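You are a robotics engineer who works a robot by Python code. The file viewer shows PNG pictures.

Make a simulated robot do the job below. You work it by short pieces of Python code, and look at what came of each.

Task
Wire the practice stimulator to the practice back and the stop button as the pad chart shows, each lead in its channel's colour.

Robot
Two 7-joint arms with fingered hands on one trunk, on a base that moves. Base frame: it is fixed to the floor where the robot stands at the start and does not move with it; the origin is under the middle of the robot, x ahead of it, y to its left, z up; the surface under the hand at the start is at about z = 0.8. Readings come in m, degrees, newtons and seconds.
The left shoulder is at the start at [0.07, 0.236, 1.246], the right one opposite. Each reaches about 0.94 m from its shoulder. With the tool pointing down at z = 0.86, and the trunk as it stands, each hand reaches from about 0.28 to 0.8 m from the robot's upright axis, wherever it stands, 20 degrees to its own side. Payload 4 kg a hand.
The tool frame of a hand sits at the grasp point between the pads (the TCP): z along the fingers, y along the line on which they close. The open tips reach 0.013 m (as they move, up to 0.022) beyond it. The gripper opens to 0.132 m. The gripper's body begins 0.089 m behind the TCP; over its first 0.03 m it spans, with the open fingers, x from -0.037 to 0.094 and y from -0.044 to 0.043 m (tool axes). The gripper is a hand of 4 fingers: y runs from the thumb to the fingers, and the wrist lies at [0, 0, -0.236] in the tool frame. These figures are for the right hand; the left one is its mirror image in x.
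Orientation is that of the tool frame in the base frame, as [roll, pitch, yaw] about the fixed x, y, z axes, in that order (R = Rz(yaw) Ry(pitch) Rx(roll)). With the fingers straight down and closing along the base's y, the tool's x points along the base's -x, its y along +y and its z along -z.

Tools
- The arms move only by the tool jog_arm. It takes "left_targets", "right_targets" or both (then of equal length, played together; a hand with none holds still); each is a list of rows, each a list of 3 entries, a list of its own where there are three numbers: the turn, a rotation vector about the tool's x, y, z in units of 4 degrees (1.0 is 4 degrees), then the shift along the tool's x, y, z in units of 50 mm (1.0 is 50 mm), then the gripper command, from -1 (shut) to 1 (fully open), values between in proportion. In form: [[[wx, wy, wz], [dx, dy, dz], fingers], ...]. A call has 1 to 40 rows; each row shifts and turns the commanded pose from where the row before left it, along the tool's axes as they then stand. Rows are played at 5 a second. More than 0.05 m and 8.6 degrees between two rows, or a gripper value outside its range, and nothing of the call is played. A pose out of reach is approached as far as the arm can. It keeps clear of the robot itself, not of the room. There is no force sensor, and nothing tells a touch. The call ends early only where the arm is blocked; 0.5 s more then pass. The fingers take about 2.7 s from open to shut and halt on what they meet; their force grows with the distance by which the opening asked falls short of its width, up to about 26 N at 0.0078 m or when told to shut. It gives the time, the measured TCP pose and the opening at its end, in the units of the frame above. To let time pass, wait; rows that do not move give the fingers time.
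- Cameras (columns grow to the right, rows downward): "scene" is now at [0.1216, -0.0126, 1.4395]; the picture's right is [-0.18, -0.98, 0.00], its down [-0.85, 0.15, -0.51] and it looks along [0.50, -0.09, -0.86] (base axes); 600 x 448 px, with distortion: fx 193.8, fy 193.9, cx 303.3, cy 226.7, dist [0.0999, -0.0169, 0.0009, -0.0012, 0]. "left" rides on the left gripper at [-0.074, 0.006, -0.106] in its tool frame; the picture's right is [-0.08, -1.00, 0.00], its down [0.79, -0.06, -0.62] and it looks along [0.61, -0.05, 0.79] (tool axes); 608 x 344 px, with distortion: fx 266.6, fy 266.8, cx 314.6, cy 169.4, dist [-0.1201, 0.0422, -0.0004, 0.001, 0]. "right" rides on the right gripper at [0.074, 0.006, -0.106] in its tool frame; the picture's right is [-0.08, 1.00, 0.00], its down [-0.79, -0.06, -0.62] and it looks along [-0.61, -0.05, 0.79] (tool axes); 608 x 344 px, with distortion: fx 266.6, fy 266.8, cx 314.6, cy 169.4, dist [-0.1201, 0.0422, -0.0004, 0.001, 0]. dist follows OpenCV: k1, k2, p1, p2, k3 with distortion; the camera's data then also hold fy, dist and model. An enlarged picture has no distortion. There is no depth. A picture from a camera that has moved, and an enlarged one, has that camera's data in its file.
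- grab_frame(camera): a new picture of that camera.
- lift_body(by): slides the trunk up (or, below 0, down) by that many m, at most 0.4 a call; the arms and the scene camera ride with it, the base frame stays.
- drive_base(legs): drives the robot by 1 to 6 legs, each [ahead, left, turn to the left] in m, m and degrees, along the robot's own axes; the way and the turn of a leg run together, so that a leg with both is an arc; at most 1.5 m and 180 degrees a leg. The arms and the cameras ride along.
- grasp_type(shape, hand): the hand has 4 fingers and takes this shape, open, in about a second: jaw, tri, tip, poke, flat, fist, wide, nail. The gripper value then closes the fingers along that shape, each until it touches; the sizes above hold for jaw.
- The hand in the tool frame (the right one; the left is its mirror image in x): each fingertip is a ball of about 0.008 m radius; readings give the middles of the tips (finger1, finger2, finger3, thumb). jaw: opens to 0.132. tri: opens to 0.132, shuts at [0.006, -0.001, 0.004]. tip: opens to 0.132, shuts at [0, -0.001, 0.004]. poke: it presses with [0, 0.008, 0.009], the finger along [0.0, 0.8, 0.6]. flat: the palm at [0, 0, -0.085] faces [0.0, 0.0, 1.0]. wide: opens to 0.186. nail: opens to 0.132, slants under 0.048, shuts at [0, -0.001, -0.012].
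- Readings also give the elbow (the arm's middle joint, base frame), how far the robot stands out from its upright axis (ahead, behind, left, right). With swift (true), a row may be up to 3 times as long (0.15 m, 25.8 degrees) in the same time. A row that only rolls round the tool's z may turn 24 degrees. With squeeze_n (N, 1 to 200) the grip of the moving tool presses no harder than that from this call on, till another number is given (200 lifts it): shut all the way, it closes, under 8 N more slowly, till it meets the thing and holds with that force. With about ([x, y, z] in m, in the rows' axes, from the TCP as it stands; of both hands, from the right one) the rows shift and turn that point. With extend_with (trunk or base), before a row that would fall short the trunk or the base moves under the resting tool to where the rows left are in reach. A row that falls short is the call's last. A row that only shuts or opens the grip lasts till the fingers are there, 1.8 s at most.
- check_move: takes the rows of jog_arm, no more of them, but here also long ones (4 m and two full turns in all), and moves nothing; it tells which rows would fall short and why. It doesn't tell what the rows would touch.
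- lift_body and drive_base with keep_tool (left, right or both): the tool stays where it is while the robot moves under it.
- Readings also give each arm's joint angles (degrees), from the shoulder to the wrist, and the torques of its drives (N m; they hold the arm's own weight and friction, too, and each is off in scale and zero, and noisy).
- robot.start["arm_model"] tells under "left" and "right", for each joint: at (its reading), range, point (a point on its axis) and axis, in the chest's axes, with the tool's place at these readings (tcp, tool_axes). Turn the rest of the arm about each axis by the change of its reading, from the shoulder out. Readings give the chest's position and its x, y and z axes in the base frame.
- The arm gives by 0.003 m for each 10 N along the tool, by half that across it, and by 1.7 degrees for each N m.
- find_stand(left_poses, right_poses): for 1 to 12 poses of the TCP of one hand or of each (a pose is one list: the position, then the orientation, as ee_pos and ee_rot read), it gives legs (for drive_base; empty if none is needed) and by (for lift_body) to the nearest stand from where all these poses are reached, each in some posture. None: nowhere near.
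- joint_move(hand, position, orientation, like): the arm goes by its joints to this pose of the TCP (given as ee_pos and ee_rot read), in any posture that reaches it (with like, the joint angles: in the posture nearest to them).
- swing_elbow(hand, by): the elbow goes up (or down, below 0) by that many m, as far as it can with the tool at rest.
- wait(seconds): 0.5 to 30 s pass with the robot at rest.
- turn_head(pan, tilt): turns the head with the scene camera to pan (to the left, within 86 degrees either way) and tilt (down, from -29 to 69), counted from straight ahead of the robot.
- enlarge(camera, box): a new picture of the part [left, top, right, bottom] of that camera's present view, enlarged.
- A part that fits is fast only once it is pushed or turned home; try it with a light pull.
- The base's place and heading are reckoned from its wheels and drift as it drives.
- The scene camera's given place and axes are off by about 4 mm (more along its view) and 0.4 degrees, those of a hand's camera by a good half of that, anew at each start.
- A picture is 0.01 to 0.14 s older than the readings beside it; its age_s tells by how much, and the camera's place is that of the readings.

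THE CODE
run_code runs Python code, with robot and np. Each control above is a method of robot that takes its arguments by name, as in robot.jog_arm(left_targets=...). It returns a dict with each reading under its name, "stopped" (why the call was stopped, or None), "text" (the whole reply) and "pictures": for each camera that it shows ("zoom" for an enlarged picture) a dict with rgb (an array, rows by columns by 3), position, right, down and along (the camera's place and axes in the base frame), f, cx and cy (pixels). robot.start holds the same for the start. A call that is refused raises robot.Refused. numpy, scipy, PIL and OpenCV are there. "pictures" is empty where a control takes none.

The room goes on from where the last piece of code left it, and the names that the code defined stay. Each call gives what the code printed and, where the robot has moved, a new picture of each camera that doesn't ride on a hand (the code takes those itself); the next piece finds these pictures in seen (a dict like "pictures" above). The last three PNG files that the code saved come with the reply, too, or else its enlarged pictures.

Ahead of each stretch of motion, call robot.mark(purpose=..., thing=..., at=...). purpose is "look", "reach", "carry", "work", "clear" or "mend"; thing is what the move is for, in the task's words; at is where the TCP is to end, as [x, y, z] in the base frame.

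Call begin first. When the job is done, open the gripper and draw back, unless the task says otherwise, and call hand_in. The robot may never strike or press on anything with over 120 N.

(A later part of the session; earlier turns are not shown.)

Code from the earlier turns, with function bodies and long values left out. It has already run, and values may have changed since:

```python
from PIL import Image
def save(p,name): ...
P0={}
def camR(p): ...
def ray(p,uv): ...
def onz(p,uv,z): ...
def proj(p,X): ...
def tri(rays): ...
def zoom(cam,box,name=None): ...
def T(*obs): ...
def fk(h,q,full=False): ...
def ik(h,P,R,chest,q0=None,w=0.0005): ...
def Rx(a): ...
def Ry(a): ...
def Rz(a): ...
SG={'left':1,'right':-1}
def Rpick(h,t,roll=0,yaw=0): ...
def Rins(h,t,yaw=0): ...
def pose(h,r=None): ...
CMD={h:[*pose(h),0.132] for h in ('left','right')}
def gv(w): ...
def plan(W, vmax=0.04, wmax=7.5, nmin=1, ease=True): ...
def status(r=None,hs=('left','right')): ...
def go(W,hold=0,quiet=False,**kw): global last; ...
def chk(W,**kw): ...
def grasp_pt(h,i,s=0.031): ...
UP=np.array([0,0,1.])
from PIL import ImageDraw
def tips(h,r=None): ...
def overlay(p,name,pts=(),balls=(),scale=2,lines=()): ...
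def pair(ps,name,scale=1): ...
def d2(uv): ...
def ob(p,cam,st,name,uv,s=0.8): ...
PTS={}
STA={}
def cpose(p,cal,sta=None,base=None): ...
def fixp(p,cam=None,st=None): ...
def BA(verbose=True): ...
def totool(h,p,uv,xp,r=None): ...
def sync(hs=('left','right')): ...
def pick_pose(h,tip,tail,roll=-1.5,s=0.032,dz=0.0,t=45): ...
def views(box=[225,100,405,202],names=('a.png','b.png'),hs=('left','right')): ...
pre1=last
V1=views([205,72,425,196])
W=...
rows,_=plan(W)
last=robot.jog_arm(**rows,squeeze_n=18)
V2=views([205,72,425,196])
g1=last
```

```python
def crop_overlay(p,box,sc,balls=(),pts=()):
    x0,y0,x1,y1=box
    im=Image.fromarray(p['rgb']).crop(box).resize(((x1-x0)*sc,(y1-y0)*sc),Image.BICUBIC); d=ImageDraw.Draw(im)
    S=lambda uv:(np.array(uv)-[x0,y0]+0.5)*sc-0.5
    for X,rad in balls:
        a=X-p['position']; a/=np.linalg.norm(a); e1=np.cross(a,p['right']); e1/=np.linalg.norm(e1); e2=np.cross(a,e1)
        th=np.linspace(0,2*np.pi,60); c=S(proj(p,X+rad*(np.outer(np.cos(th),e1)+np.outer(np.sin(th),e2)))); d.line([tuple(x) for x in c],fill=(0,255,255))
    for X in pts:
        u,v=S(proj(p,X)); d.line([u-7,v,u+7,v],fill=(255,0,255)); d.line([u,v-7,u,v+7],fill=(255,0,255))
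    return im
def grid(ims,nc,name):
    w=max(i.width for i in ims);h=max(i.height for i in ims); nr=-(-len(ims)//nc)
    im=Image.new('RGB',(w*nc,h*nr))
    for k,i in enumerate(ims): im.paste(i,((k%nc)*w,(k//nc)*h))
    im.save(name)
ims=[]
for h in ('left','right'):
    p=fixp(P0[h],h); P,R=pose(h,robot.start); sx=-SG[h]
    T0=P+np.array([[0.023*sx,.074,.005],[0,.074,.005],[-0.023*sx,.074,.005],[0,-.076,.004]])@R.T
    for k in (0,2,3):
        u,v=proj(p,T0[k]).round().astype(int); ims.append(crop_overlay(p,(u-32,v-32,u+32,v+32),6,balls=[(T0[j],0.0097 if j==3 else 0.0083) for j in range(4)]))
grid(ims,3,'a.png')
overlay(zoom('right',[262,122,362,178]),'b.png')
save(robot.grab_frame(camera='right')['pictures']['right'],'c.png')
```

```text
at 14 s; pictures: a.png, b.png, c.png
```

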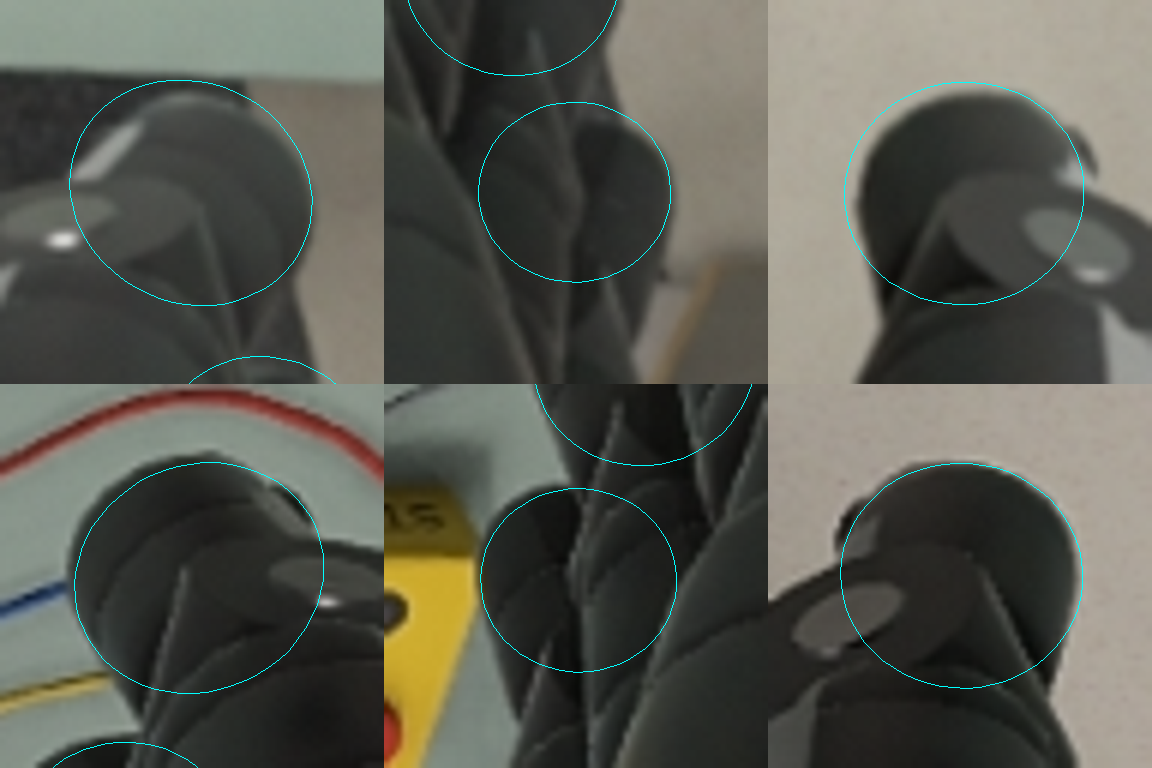

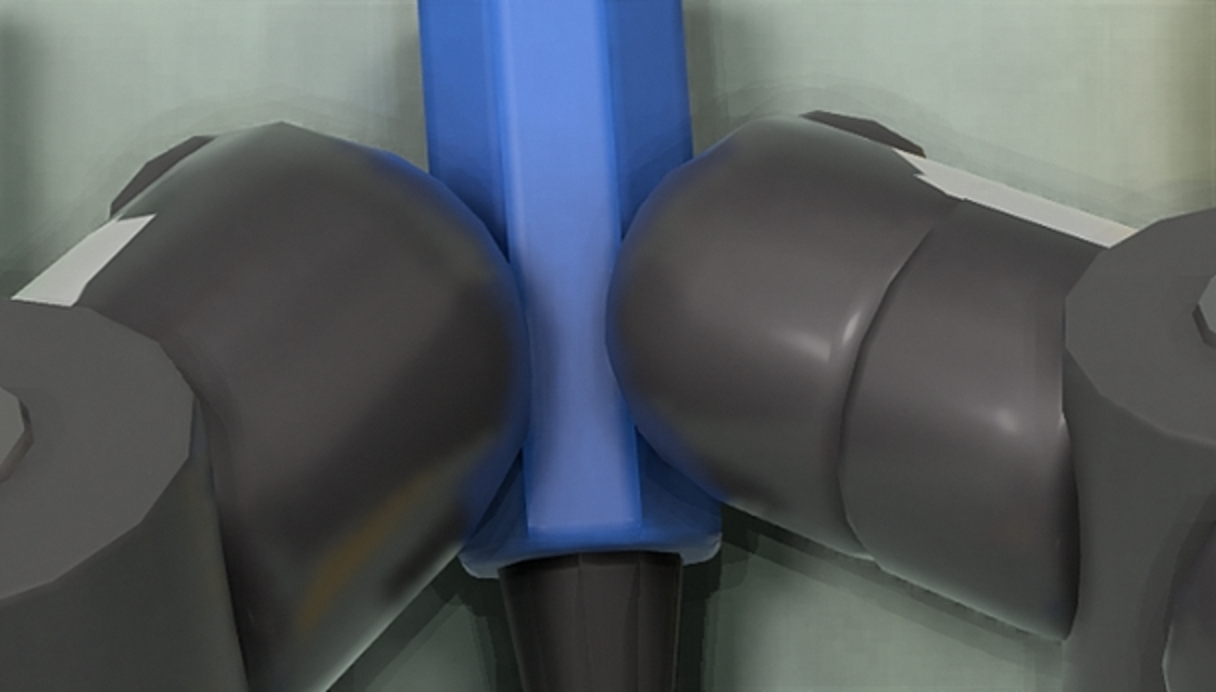

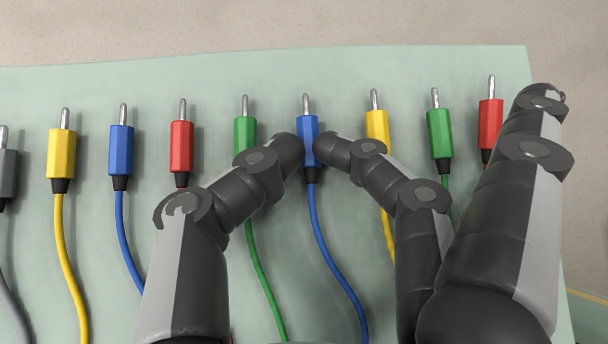

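```python
sync()
robot.mark(purpose='carry',thing='blue lead',at=(CMD['right'][0]+UP*0.015).tolist())
go({h:[(CMD[h][0]+UP*0.015,CMD[h][1],0.0)] for h in ('left','right')},vmax=0.006)
V3=views([205,72,425,196]); g2=last
```

```text
t 15.2 stopped None chest [0.1059, -0.0003, 1.1967]
left [0.4432 0.2287 0.8301] err mm [-0.3 -0.8  0.1] deg [-0.2  0.  -0. ] w 0.0001 q [110.6, -9.1, -140.3, 120.8, -72.8, 18.0, 20.9]
    tips [[-23.1, 101.9, -12.0], [0.0, 5.6, 6.0], [23.4, 101.4, -11.9], [0.1, -9.7, 4.0]] tq [15.87, 1.12, 3.55, 1.13, -1.46, 0.45, -0.2]
right [ 0.4447 -0.3287  0.8281] err mm [-0.8 -0.3 -1.8] deg [ 0.4  0.2 -0. ] w 0.0007 q [108.7, 7.1, -145.7, 127.1, -77.5, 4.3, 15.2]
    tips [[22.7, 83.7, 0.9], [0.2, 2.9, 2.8], [-22.3, 90.9, -3.8], [-0.5, -6.6, 1.7]] tq [16.6, -0.94, 1.59, 0.4, -1.35, 0.55, 0.12]
at 15 s; pictures: scene, a.png, b.png
```

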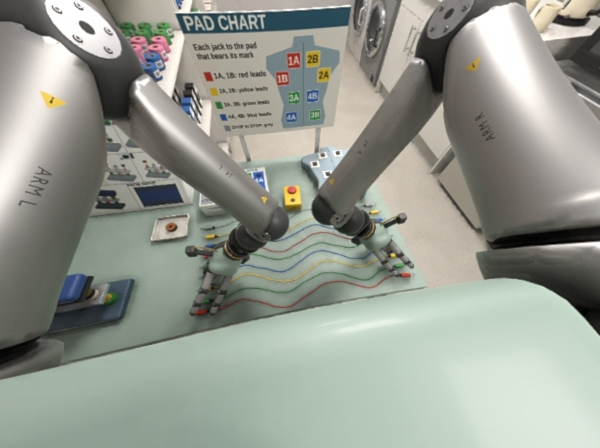

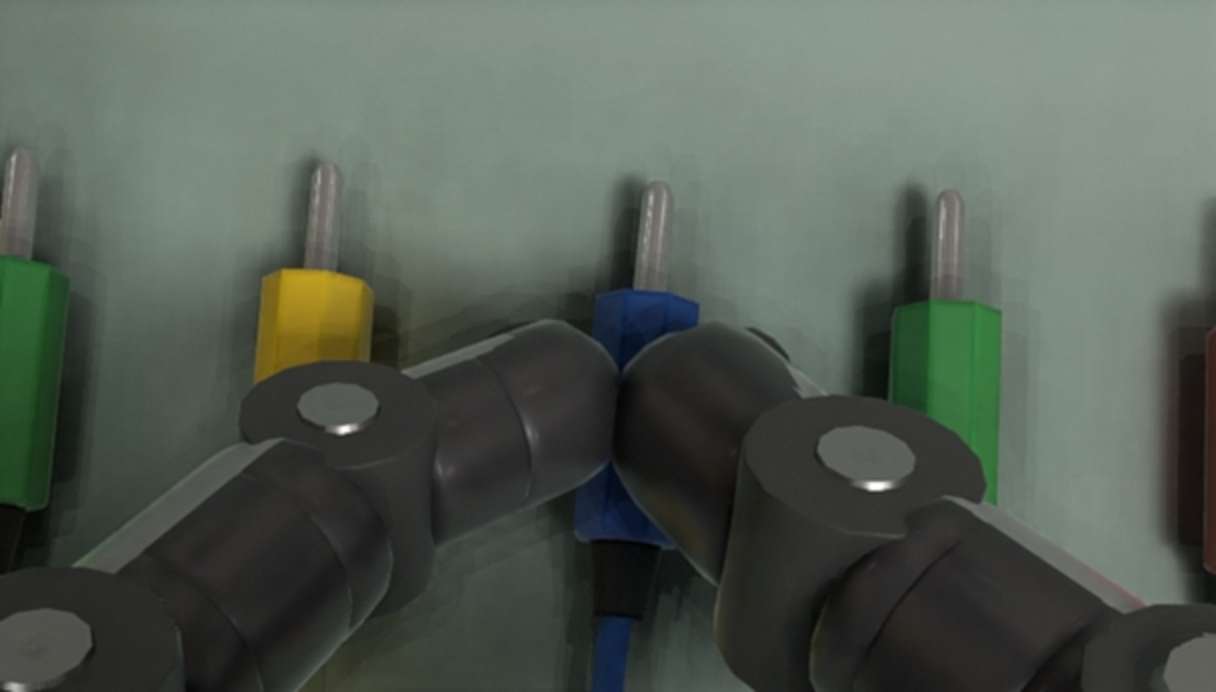

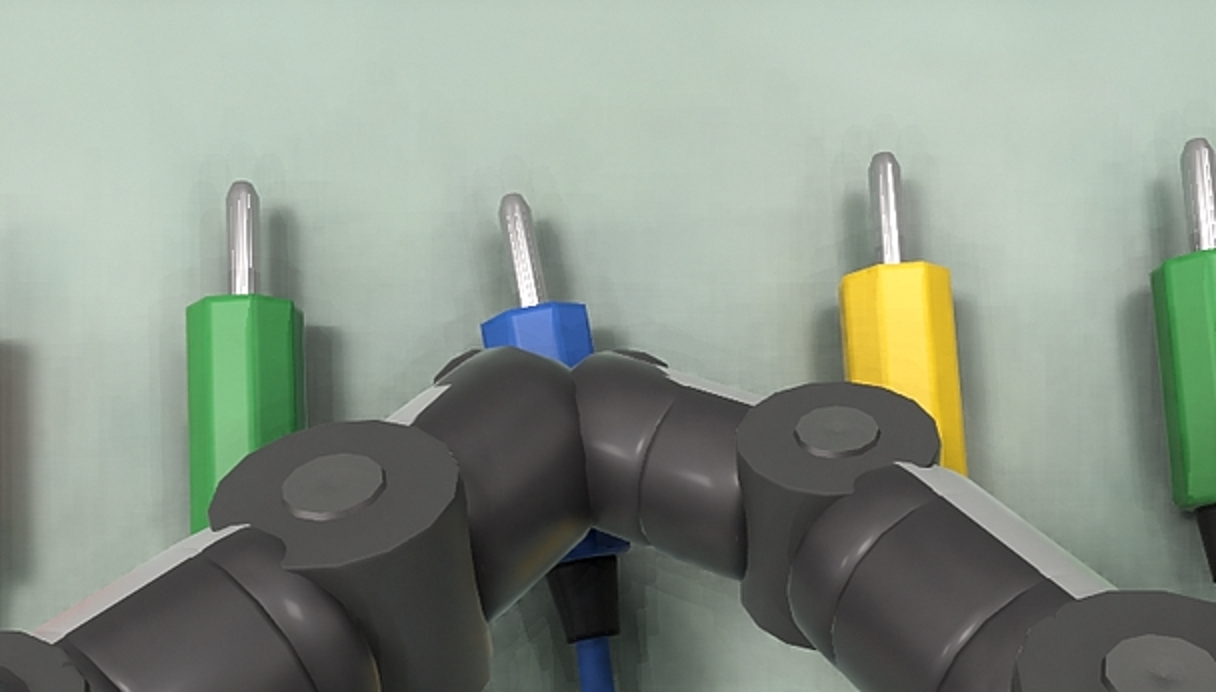

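```python
ZP=0.8058
cur={}
for h,a,b in (('left',(657,180),(617,616)),('right',(512,193),(593,640))):
    p=fixp(V3[h]); cur[h]=(onz(p,d2(a),ZP),onz(p,d2(b),ZP)); print(h,cur[h],np.linalg.norm(cur[h][0]-cur[h][1]))
sync(); W={}
for h in ('left','right'):
    P,R=pick_pose(h,*cur[h],roll=-3,dz=-0.003); print(P)
    W[h]=[(P+UP*0.016,R,0.018),(P,R,0.018)]
robot.mark(purpose='mend',thing='blue lead',at=W['right'][-1][0].tolist())
rows,_=plan(W,vmax=0.005)
for k in rows: rows[k]=[[[0,0,0],[0,0,0],gv(0.018)]]+rows[k]
last=robot.jog_arm(**rows,squeeze_n=6)
for h in W: CMD[h]=list(W[h][-1])
status(); V4=views([205,72,425,196]); pre2=last
for h in W: print(tips(h))
```

```text
left (array([0.4486, 0.2632, 0.8058]), array([0.447 , 0.2155, 0.8058])) 0.04773371441595859
right (array([ 0.4499, -0.3595,  0.8058]), array([ 0.4439, -0.312 ,  0.8058])) 0.047937846496404306
[0.4472 0.2281 0.8109]
[ 0.4453 -0.3246  0.8109]
t 17.7 stopped None chest [0.1044, -0.0001, 1.1944]
left [0.4474 0.2291 0.8145] err mm [0.2 1.  3.6] deg [ 0.3 -0.5 -0. ] w 0.0187 q [108.6, -11.3, -141.7, 119.7, -73.1, 14.9, 22.3]
    tips [[-23.1, 102.8, -11.6], [0.2, 17.6, 4.2], [22.7, 100.5, -11.4], [0.1, -18.7, 3.1]] tq [11.92, 1.52, 4.13, 1.01, 1.43, -0.12, -0.25]
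right [ 0.4457 -0.324   0.8139] err mm [0.4 0.6 3. ] deg [-0.6 -0.9 -0.1] w 0.0184 q [105.7, 3.3, -146.4, 129.2, -79.1, -2.5, 18.7]
    tips [[23.3, 102.5, -12.1], [0.1, 16.8, 5.2], [-22.6, 103.0, -12.1], [0.0, -17.6, 2.6]] tq [11.22, -0.42, 1.74, 0.83, 2.17, 0.12, -0.16]
[[0.3461 0.2405 0.8436]
 [0.4298 0.2325 0.8122]
 [0.3459 0.2085 0.8108]
 [0.466  0.2306 0.8114]]
[[ 0.3459 -0.344   0.8429]
 [ 0.4294 -0.3299  0.811 ]
 [ 0.3403 -0.3125  0.8101]
 [ 0.4633 -0.3237  0.8114]]
at 18 s; pictures: scene, a.png, b.png
```

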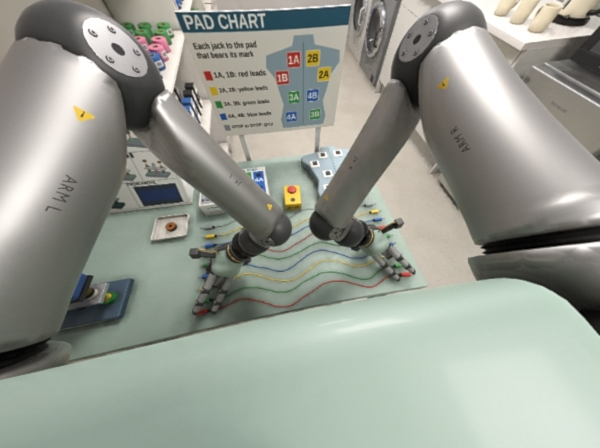

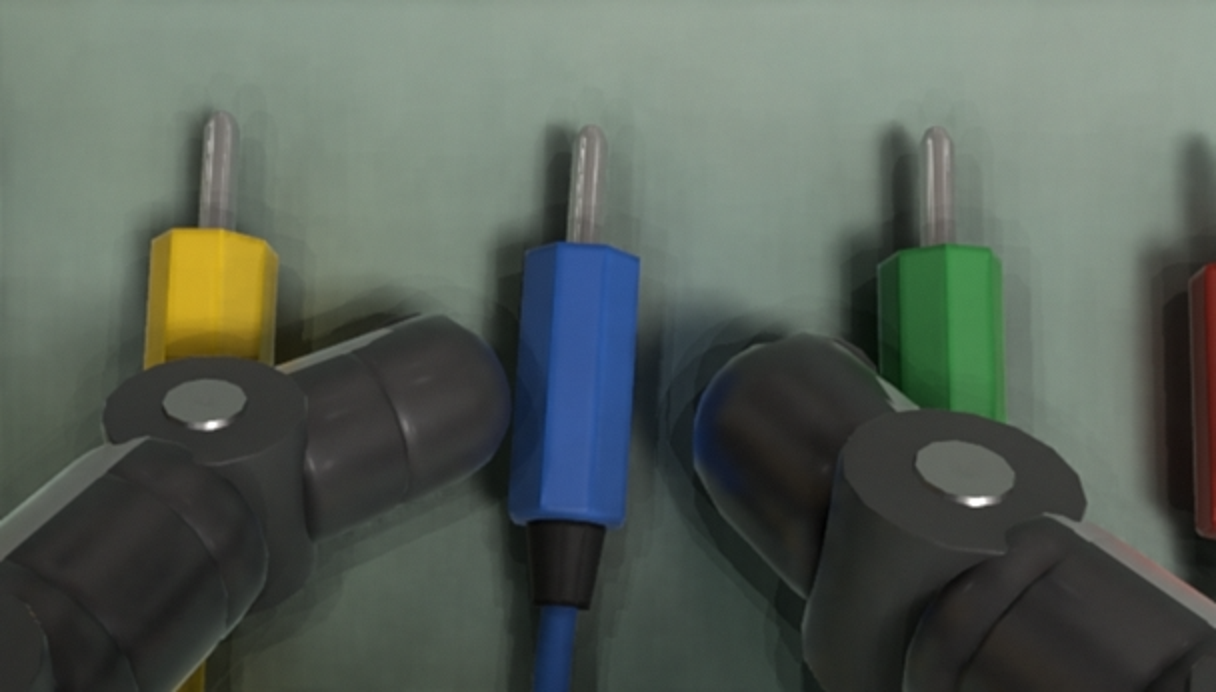

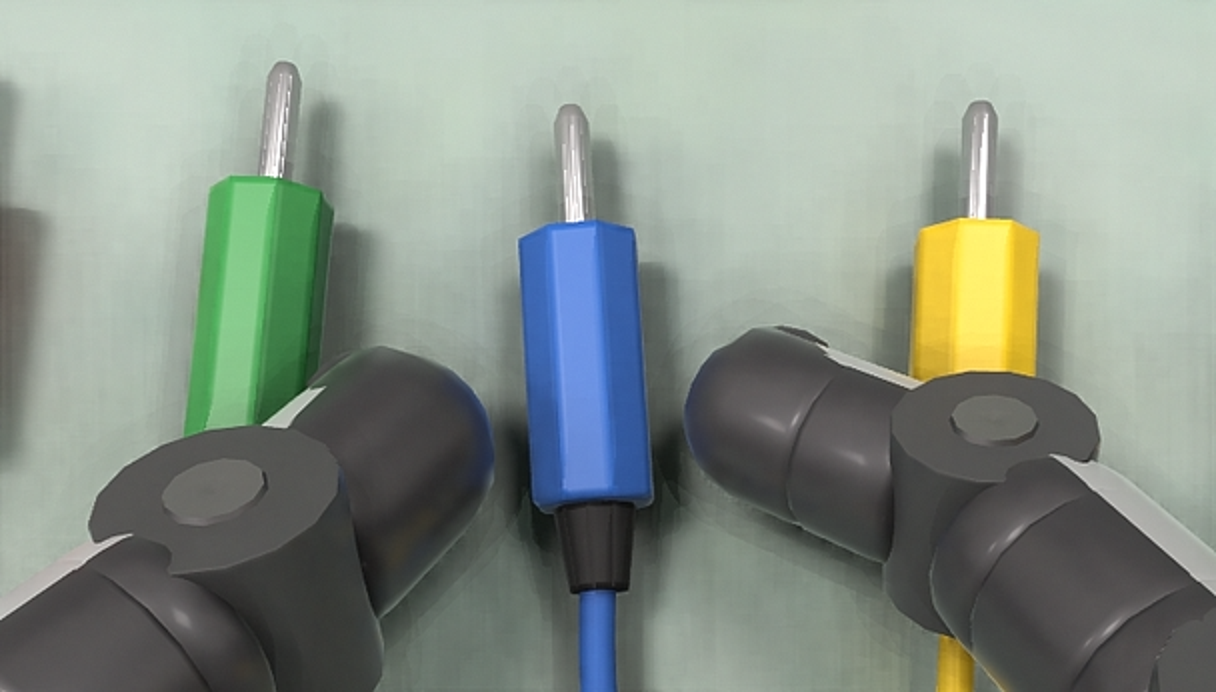

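```python
def plug_on_table(p,a,b,L=0.0477):
    p=fixp(p); A,B=onz(p,a,ZP),onz(p,b,ZP); k=L/np.linalg.norm(A-B); o=p['position']
    return o+(A-o)*k,o+(B-o)*k
for nm,V,r,Ls in (('pre1',V1,pre1,[((626,123),(600,601)),((587,131),(615,620))]),('closed',V2,g1,[((638,127),(610,605)),((556,129),(587,616))]),('lift',V3,g2,[((657,180),(617,616)),((512,193),(593,640))]),('pre2',V4,pre2,[((591,124),(561,606)),((569,103),(600,590))])):
    for h,(a,b) in zip(('left','right'),Ls):
        A,B=plug_on_table(V[h],d2(a),d2(b)); tp=tips(h,r); print(nm,h,A,B,'tip heights over axis',((tp[:,2]-A[2])*1000).round(1),'tcp',round((pose(h,r)[0][2]-A[2])*1000,1))
overlay(zoom('right',[215,110,315,185]),'a.png'); overlay(zoom('left',[305,110,405,185]),'b.png')
overlay(zoom('scene',[180,225,280,325]),'c.png')
```

```text
pre1 left [0.4431 0.264  0.8059] [0.4433 0.2163 0.8059] tip heights over axis [41.5  7.6 10.6  4.9] tcp 9.5
pre1 right [ 0.4443 -0.3628  0.8065] [ 0.4442 -0.3151  0.8065] tip heights over axis [42.8  7.5  9.9  5.6] tcp 9.5
closed left [0.4462 0.2647 0.8061] [0.4461 0.217  0.8061] tip heights over axis [33.5  6.   3.7  5.5] tcp 8.9
closed right [ 0.4464 -0.3618  0.8067] [ 0.4458 -0.3141  0.8067] tip heights over axis [34.5  5.3  2.9  5.7] tcp 8.2
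lift left [0.4486 0.2632 0.8059] [0.447  0.2155 0.8059] tip heights over axis [57.2 20.4 24.5 20.5] tcp 24.2
lift right [ 0.4499 -0.3592  0.8065] [ 0.4439 -0.3119  0.8065] tip heights over axis [43.6 20.  16.  19.5] tcp 21.6
pre2 left [0.4462 0.2627 0.8072] [0.4445 0.215  0.8072] tip heights over axis [36.4  5.   3.6  4.3] tcp 7.3
pre2 right [ 0.4508 -0.3592  0.8054] [ 0.4444 -0.3119  0.8054] tip heights over axis [37.5  5.6  4.7  6.1] tcp 8.5
at 18 s; pictures: a.png, b.png, c.png
```

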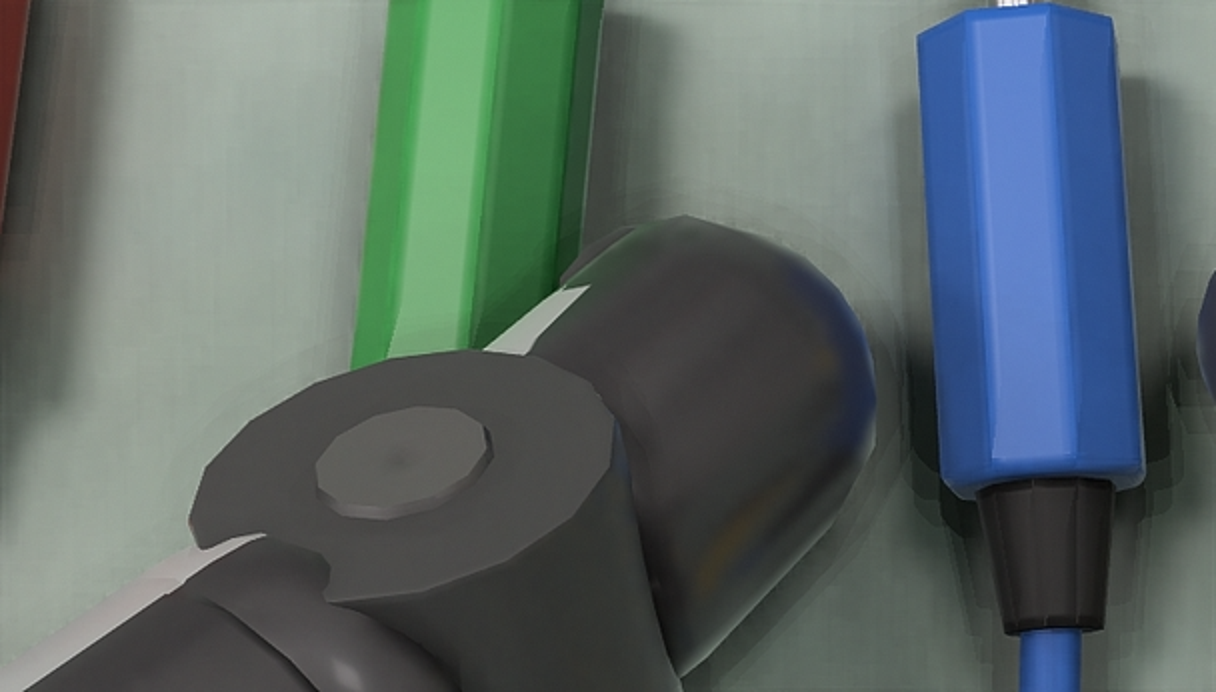

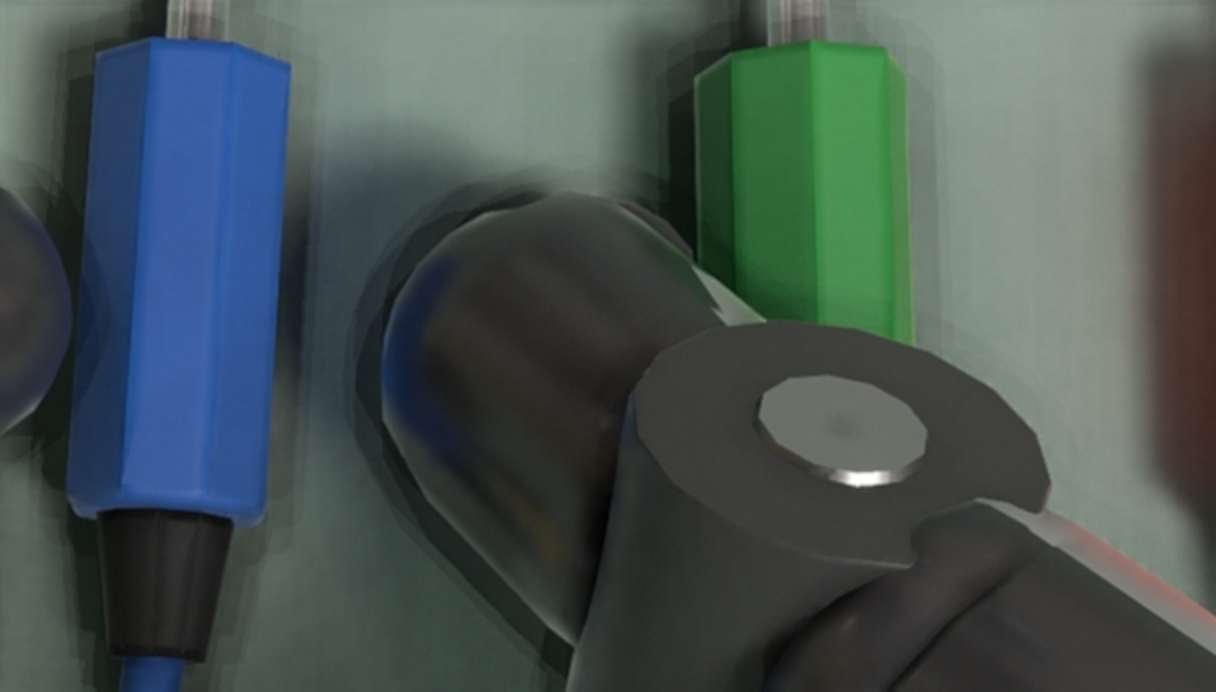

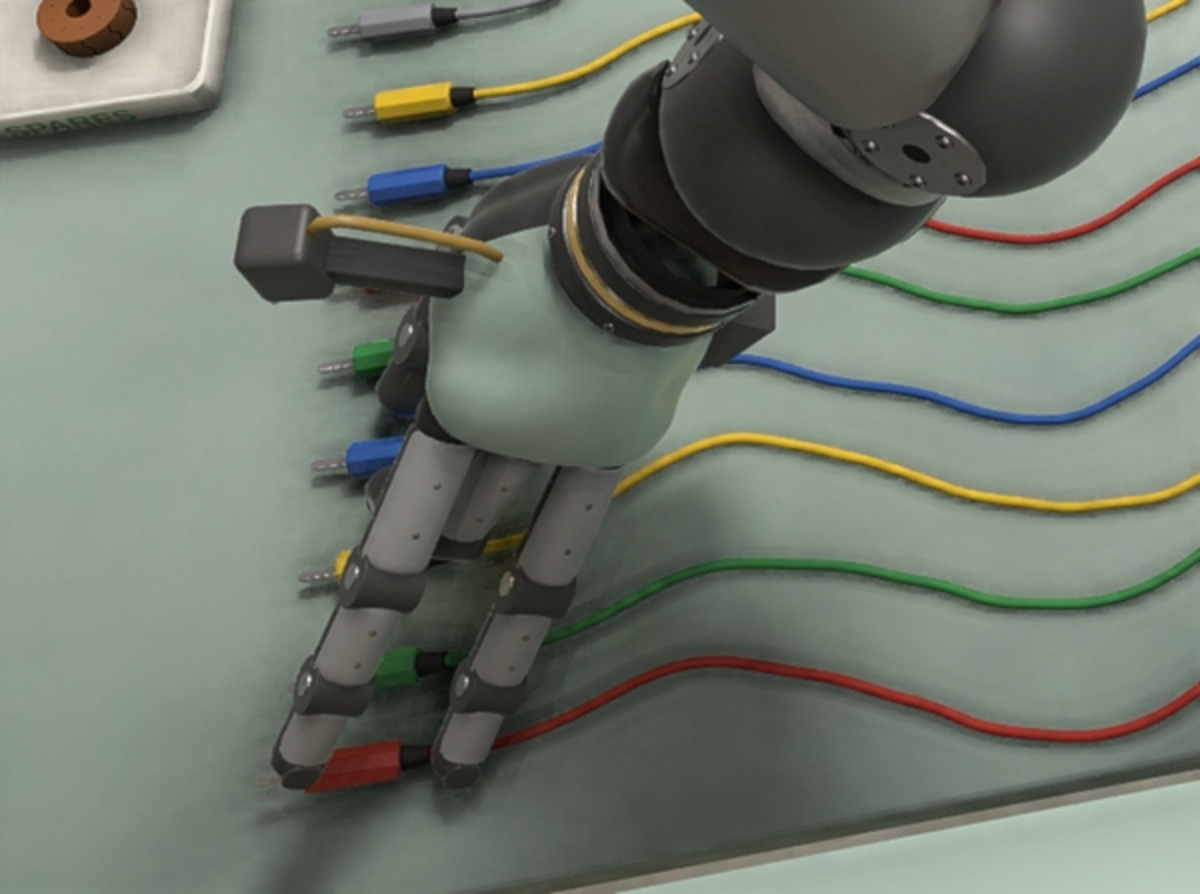

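```python
Z=[[0,0,0],[0,0,0]]
last=robot.jog_arm(left_targets=[Z+[-1]],right_targets=[Z+[-1]],squeeze_n=6)
for h in CMD: CMD[h][2]=0
status(); V5=views([205,72,425,196]); g3=last
for h in CMD: print(tips(h))
```

```text
t 19.2 stopped None chest [0.1049, -0.0001, 1.1942]
left [0.4485 0.2296 0.8154] err mm [1.3 1.5 4.5] deg [ 0.5 -0.2 -0.1] w 0.0043 q [108.7, -11.1, -141.6, 119.7, -73.1, 15.2, 21.9]
    tips [[-22.7, 94.8, -5.3], [0.1, 7.4, 5.3], [23.5, 97.4, -7.2], [-0.2, -15.0, 3.9]] tq [10.64, 1.65, 3.31, 0.77, 1.79, 0.04, -0.13]
right [ 0.4472 -0.3238  0.8148] err mm [1.9 0.8 3.9] deg [-0.6 -1.   0.2] w 0.0064 q [105.8, 3.2, -146.3, 129.3, -79.1, -2.5, 18.7]
    tips [[23.2, 95.8, -5.8], [-0.4, 6.5, 4.1], [-22.6, 97.5, -6.7], [1.0, -16.2, 4.3]] tq [11.31, 0.46, 1.75, 1.33, 2.52, 1.14, -0.12]
[[0.3553 0.2449 0.8399]
 [0.4411 0.2336 0.812 ]
 [0.35   0.2113 0.8085]
 [0.4634 0.232  0.8121]]
[[ 0.3545 -0.3479  0.839 ]
 [ 0.441  -0.3273  0.8119]
 [ 0.3475 -0.3159  0.8069]
 [ 0.4637 -0.3255  0.8119]]
at 20 s; pictures: scene, a.png, b.png
```

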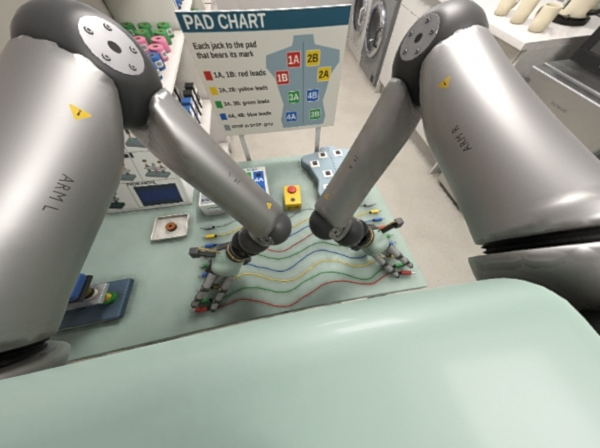

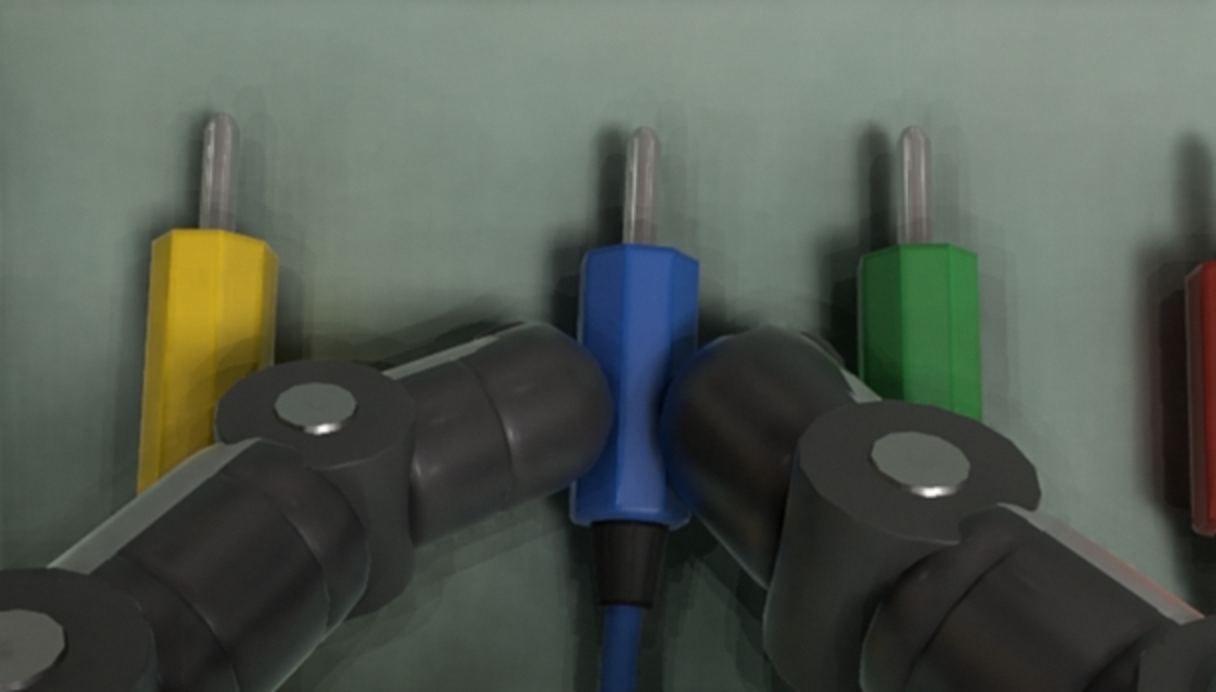

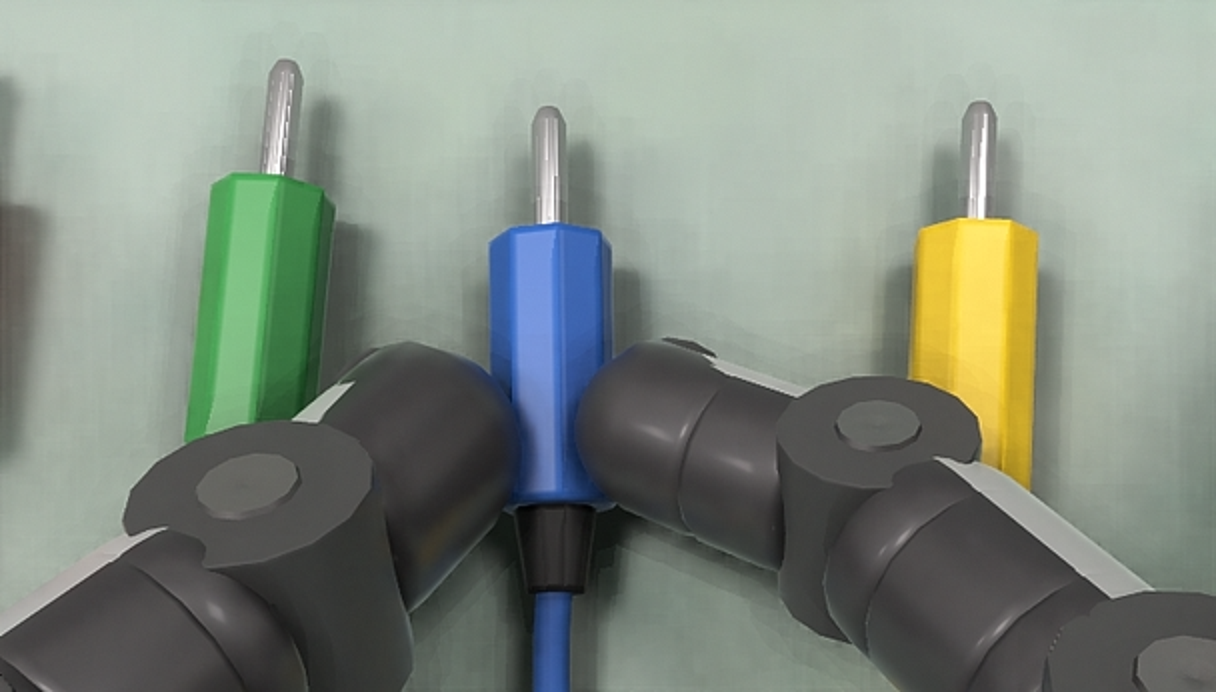

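```python
def pose_thumb(h,Pth,R,w): return Pth-R@np.array([0,-(w/2+0.0097),0.0043])
W={}
for h,yaw in (('left',-1.5),('right',4)):
    R=Rpick(h,45,-7.5,yaw); th=tips(h)[3].copy(); th[0]-=0.001
    if h=='right': th[1]-=0.001
    a=th.copy(); a[2]=0.8115; b=th.copy(); b[2]=0.8055
    W[h]=[(pose_thumb(h,a,R,0.017),R,0.017),(pose_thumb(h,b,R,0.017),R,0.017)]
robot.mark(purpose='mend',thing='blue lead',at=W['right'][-1][0].tolist())
go(W,vmax=0.003,wmax=2)
V6=views([205,72,425,196]); pre3=last
for h in CMD: print(tips(h))
```

```text
t 21.5 stopped None chest [0.1043, 0.0004, 1.1945]
left [0.4471 0.2312 0.8154] err mm [2.4 1.8 4.5] deg [ 0.7 -0.9 -0.2] w 0.0172 q [108.4, -10.5, -142.1, 117.7, -73.1, 18.0, 17.2]
    tips [[-22.9, 101.9, -12.0], [-0.4, 17.0, 6.5], [22.0, 95.6, -6.4], [-0.1, -15.6, 2.4]] tq [10.24, 0.73, 5.23, 0.87, 2.78, -0.25, -0.38]
right [ 0.4457 -0.3224  0.8148] err mm [0.9 2.3 3.9] deg [-0.5 -0.8  0. ] w 0.0177 q [106.3, 5.2, -145.9, 125.5, -78.4, 3.1, 12.3]
    tips [[22.7, 101.7, -12.0], [-0.3, 15.9, 4.9], [-22.7, 101.4, -11.2], [0.0, -16.6, 3.6]] tq [11.25, -0.29, 2.53, 0.51, 2.85, 0.31, -0.19]
[[0.349  0.2413 0.8517]
 [0.4299 0.2366 0.8131]
 [0.3503 0.2139 0.8152]
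 [0.4625 0.2326 0.812 ]]
[[ 0.3483 -0.3365  0.8512]
 [ 0.4297 -0.3268  0.8131]
 [ 0.3426 -0.3056  0.8184]
 [ 0.462  -0.3238  0.8103]]
at 22 s; pictures: scene, a.png, b.png
```

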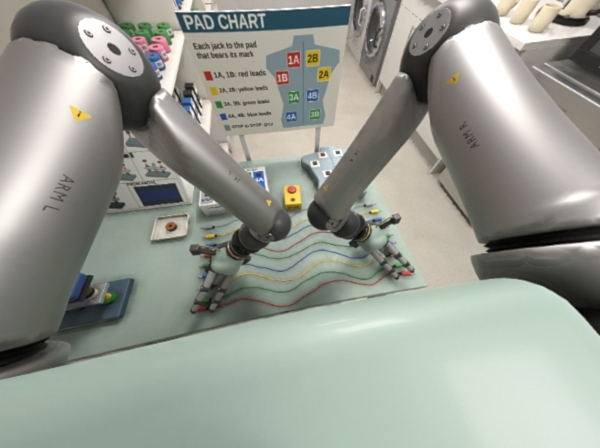

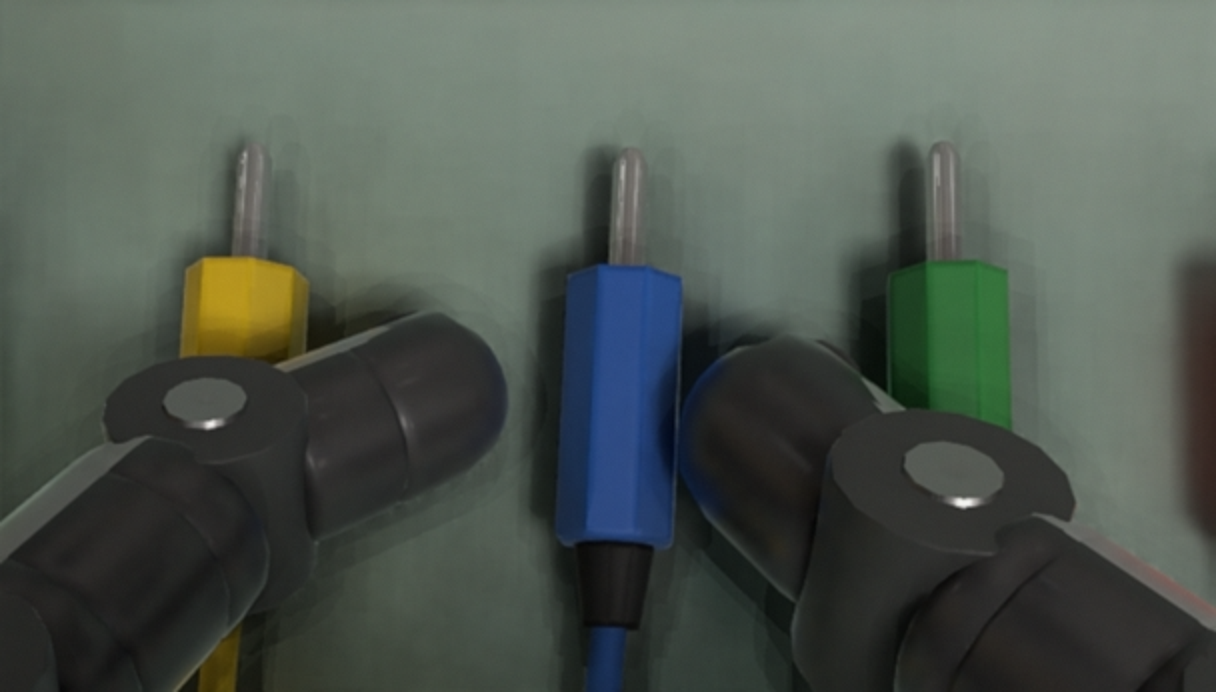

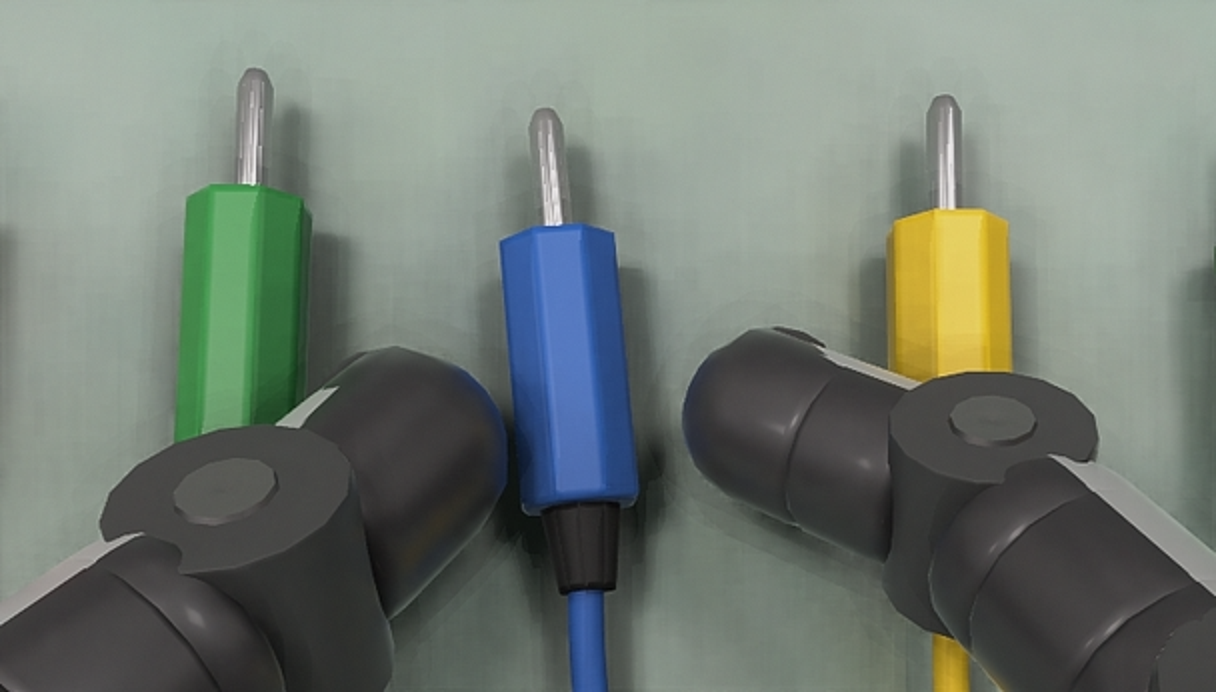

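```python
for h,a,b in (('left',(631,147),(606,627)),('right',(545,107),(589,590))):
    cur[h]=plug_on_table(V6[h],d2(a),d2(b)); print(h,cur[h],((tips(h)[:,2]-cur[h][0][2])*1000).round(1))
W={}
for h in ('left','right'):
    P,R=pick_pose(h,*cur[h],roll=0,dz=-0.004,t=38,s=0.031); print(P)
    P[0]-=0.001
    W[h]=[(P+UP*0.0055,R,0.017),(P,R,0.017)]
robot.mark(purpose='mend',thing='blue lead',at=W['right'][-1][0].tolist())
go(W,vmax=0.004,wmax=3.5)
V7=views([205,72,425,196]); pre4=last
for h in CMD: print(tips(h))
```

```text
left (array([0.449 , 0.2636, 0.8063]), array([0.448 , 0.216 , 0.8063])) [45.4  6.8  8.9  5.7]
right (array([ 0.4496, -0.359 ,  0.8069]), array([ 0.4445, -0.3116,  0.8069])) [44.3  6.1 11.5  3.4]
[0.4479 0.2299 0.8094]
[ 0.4456 -0.3255  0.8094]
t 23.7 stopped None chest [0.1021, 0.0002, 1.1946]
left [0.4475 0.2317 0.8149] err mm [0.6 1.8 5.5] deg [ 0.6 -1.  -0.1] w 0.0164 q [111.0, -5.3, -140.4, 125.6, -70.1, 8.3, 25.6]
    tips [[-22.9, 101.9, -12.0], [-0.4, 17.0, 6.5], [23.3, 101.0, -11.5], [0.2, -19.3, 3.3]] tq [11.32, 0.35, 4.09, 0.1, 2.1, -0.72, -0.34]
right [ 0.4444 -0.3248  0.8154] err mm [-0.2  0.7  6. ] deg [-0.5 -0.7 -0.4] w 0.0177 q [109.0, 10.3, -146.2, 133.5, -75.5, -7.8, 18.0]
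    tips [[22.7, 101.7, -12.0], [-0.3, 15.9, 4.9], [-22.7, 101.4, -11.2], [-0.2, -17.9, 2.4]] tq [12.45, -1.33, 2.62, -0.02, 2.35, -0.78, -0.08]
[[0.3455 0.2443 0.8369]
 [0.4307 0.2364 0.8098]
 [0.3461 0.2085 0.8077]
 [0.4669 0.2332 0.8125]]
[[ 0.344  -0.3451  0.8378]
 [ 0.4289 -0.3292  0.8112]
 [ 0.3411 -0.3103  0.8089]
 [ 0.4624 -0.3244  0.8136]]
at 24 s; pictures: scene, a.png, b.png
```

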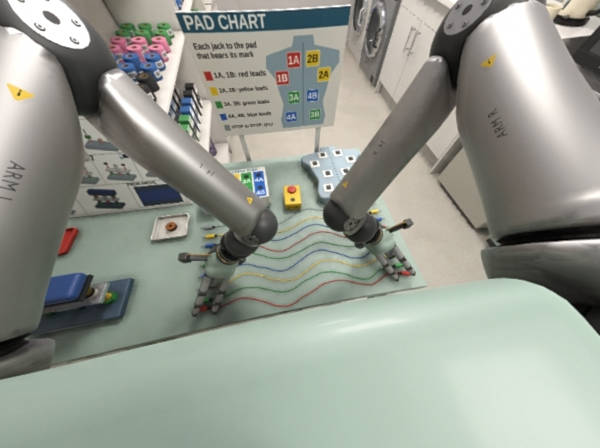

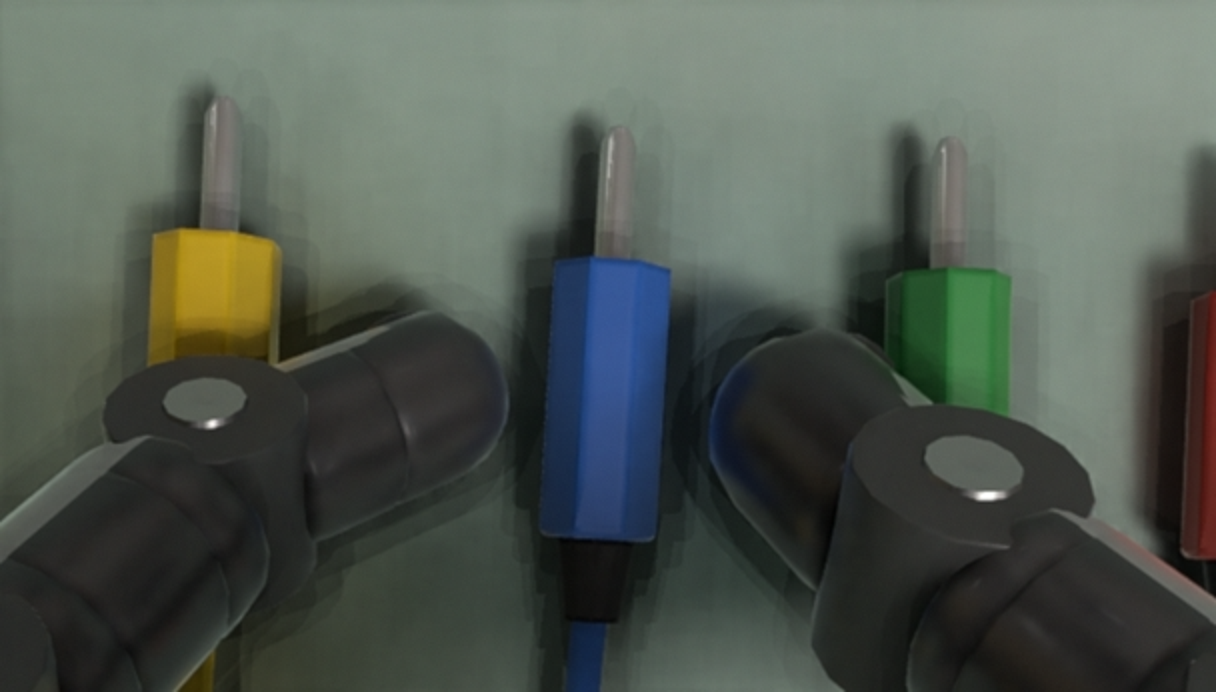

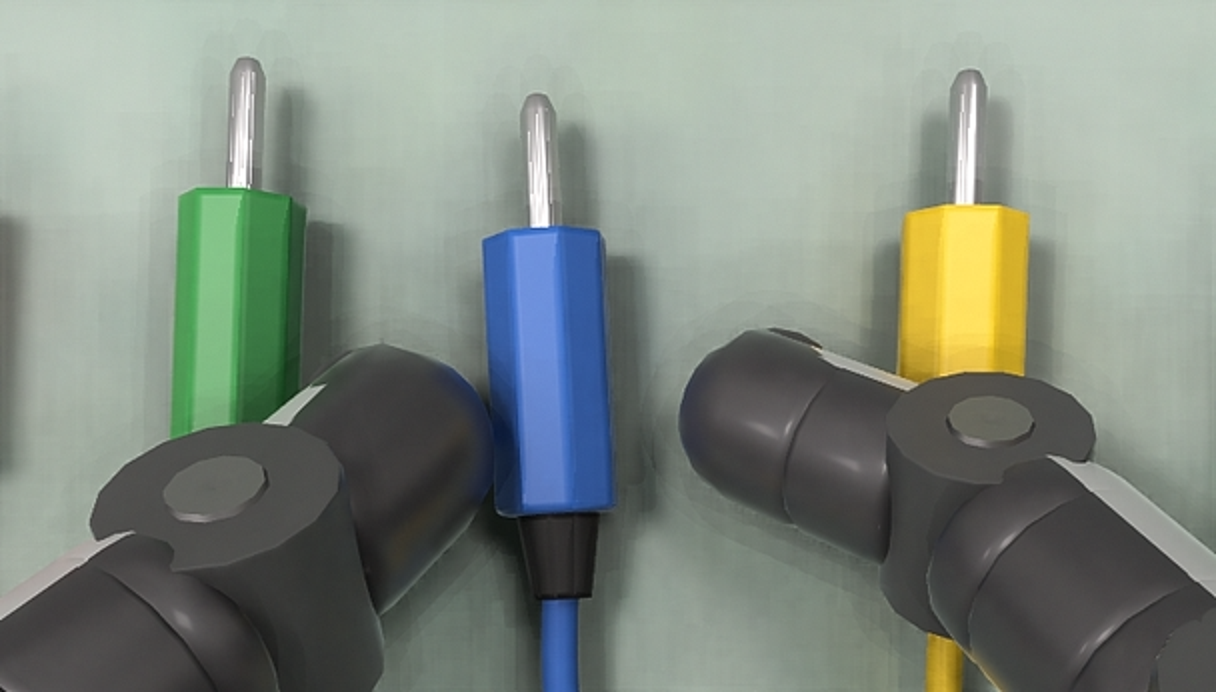

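```python
S=seen['scene']
ims=[]
for h in ('left','right'):
    u,v=proj(S,pose(h)[0]); z=zoom('scene',[u-40,v-40,u+40,v+25]); ims.append(Image.fromarray(z['rgb']))
grid(ims,2,'a.png')
overlay(zoom('right',[205,120,305,200]),'b.png')
grid([Image.fromarray(robot.grab_frame(camera=h)['pictures'][h]['rgb']) for h in ('left','right')],2,'c.png')
for h,a,b in (('left',(619,125),(588,621)),('right',(538,93),(561,598))):
    cur[h]=plug_on_table(V7[h],d2(a),d2(b)); print(h,cur[h],((tips(h)[:,2]-cur[h][0][2])*1000).round(1))
```

```text
left (array([0.4484, 0.2626, 0.8071]), array([0.4474, 0.2149, 0.8071])) [29.8  2.7  0.6  5.4]
right (array([ 0.4514, -0.3587,  0.8062]), array([ 0.4472, -0.3112,  0.8062])) [31.6  5.   2.7  7.4]
at 24 s; pictures: a.png, b.png, c.png
```

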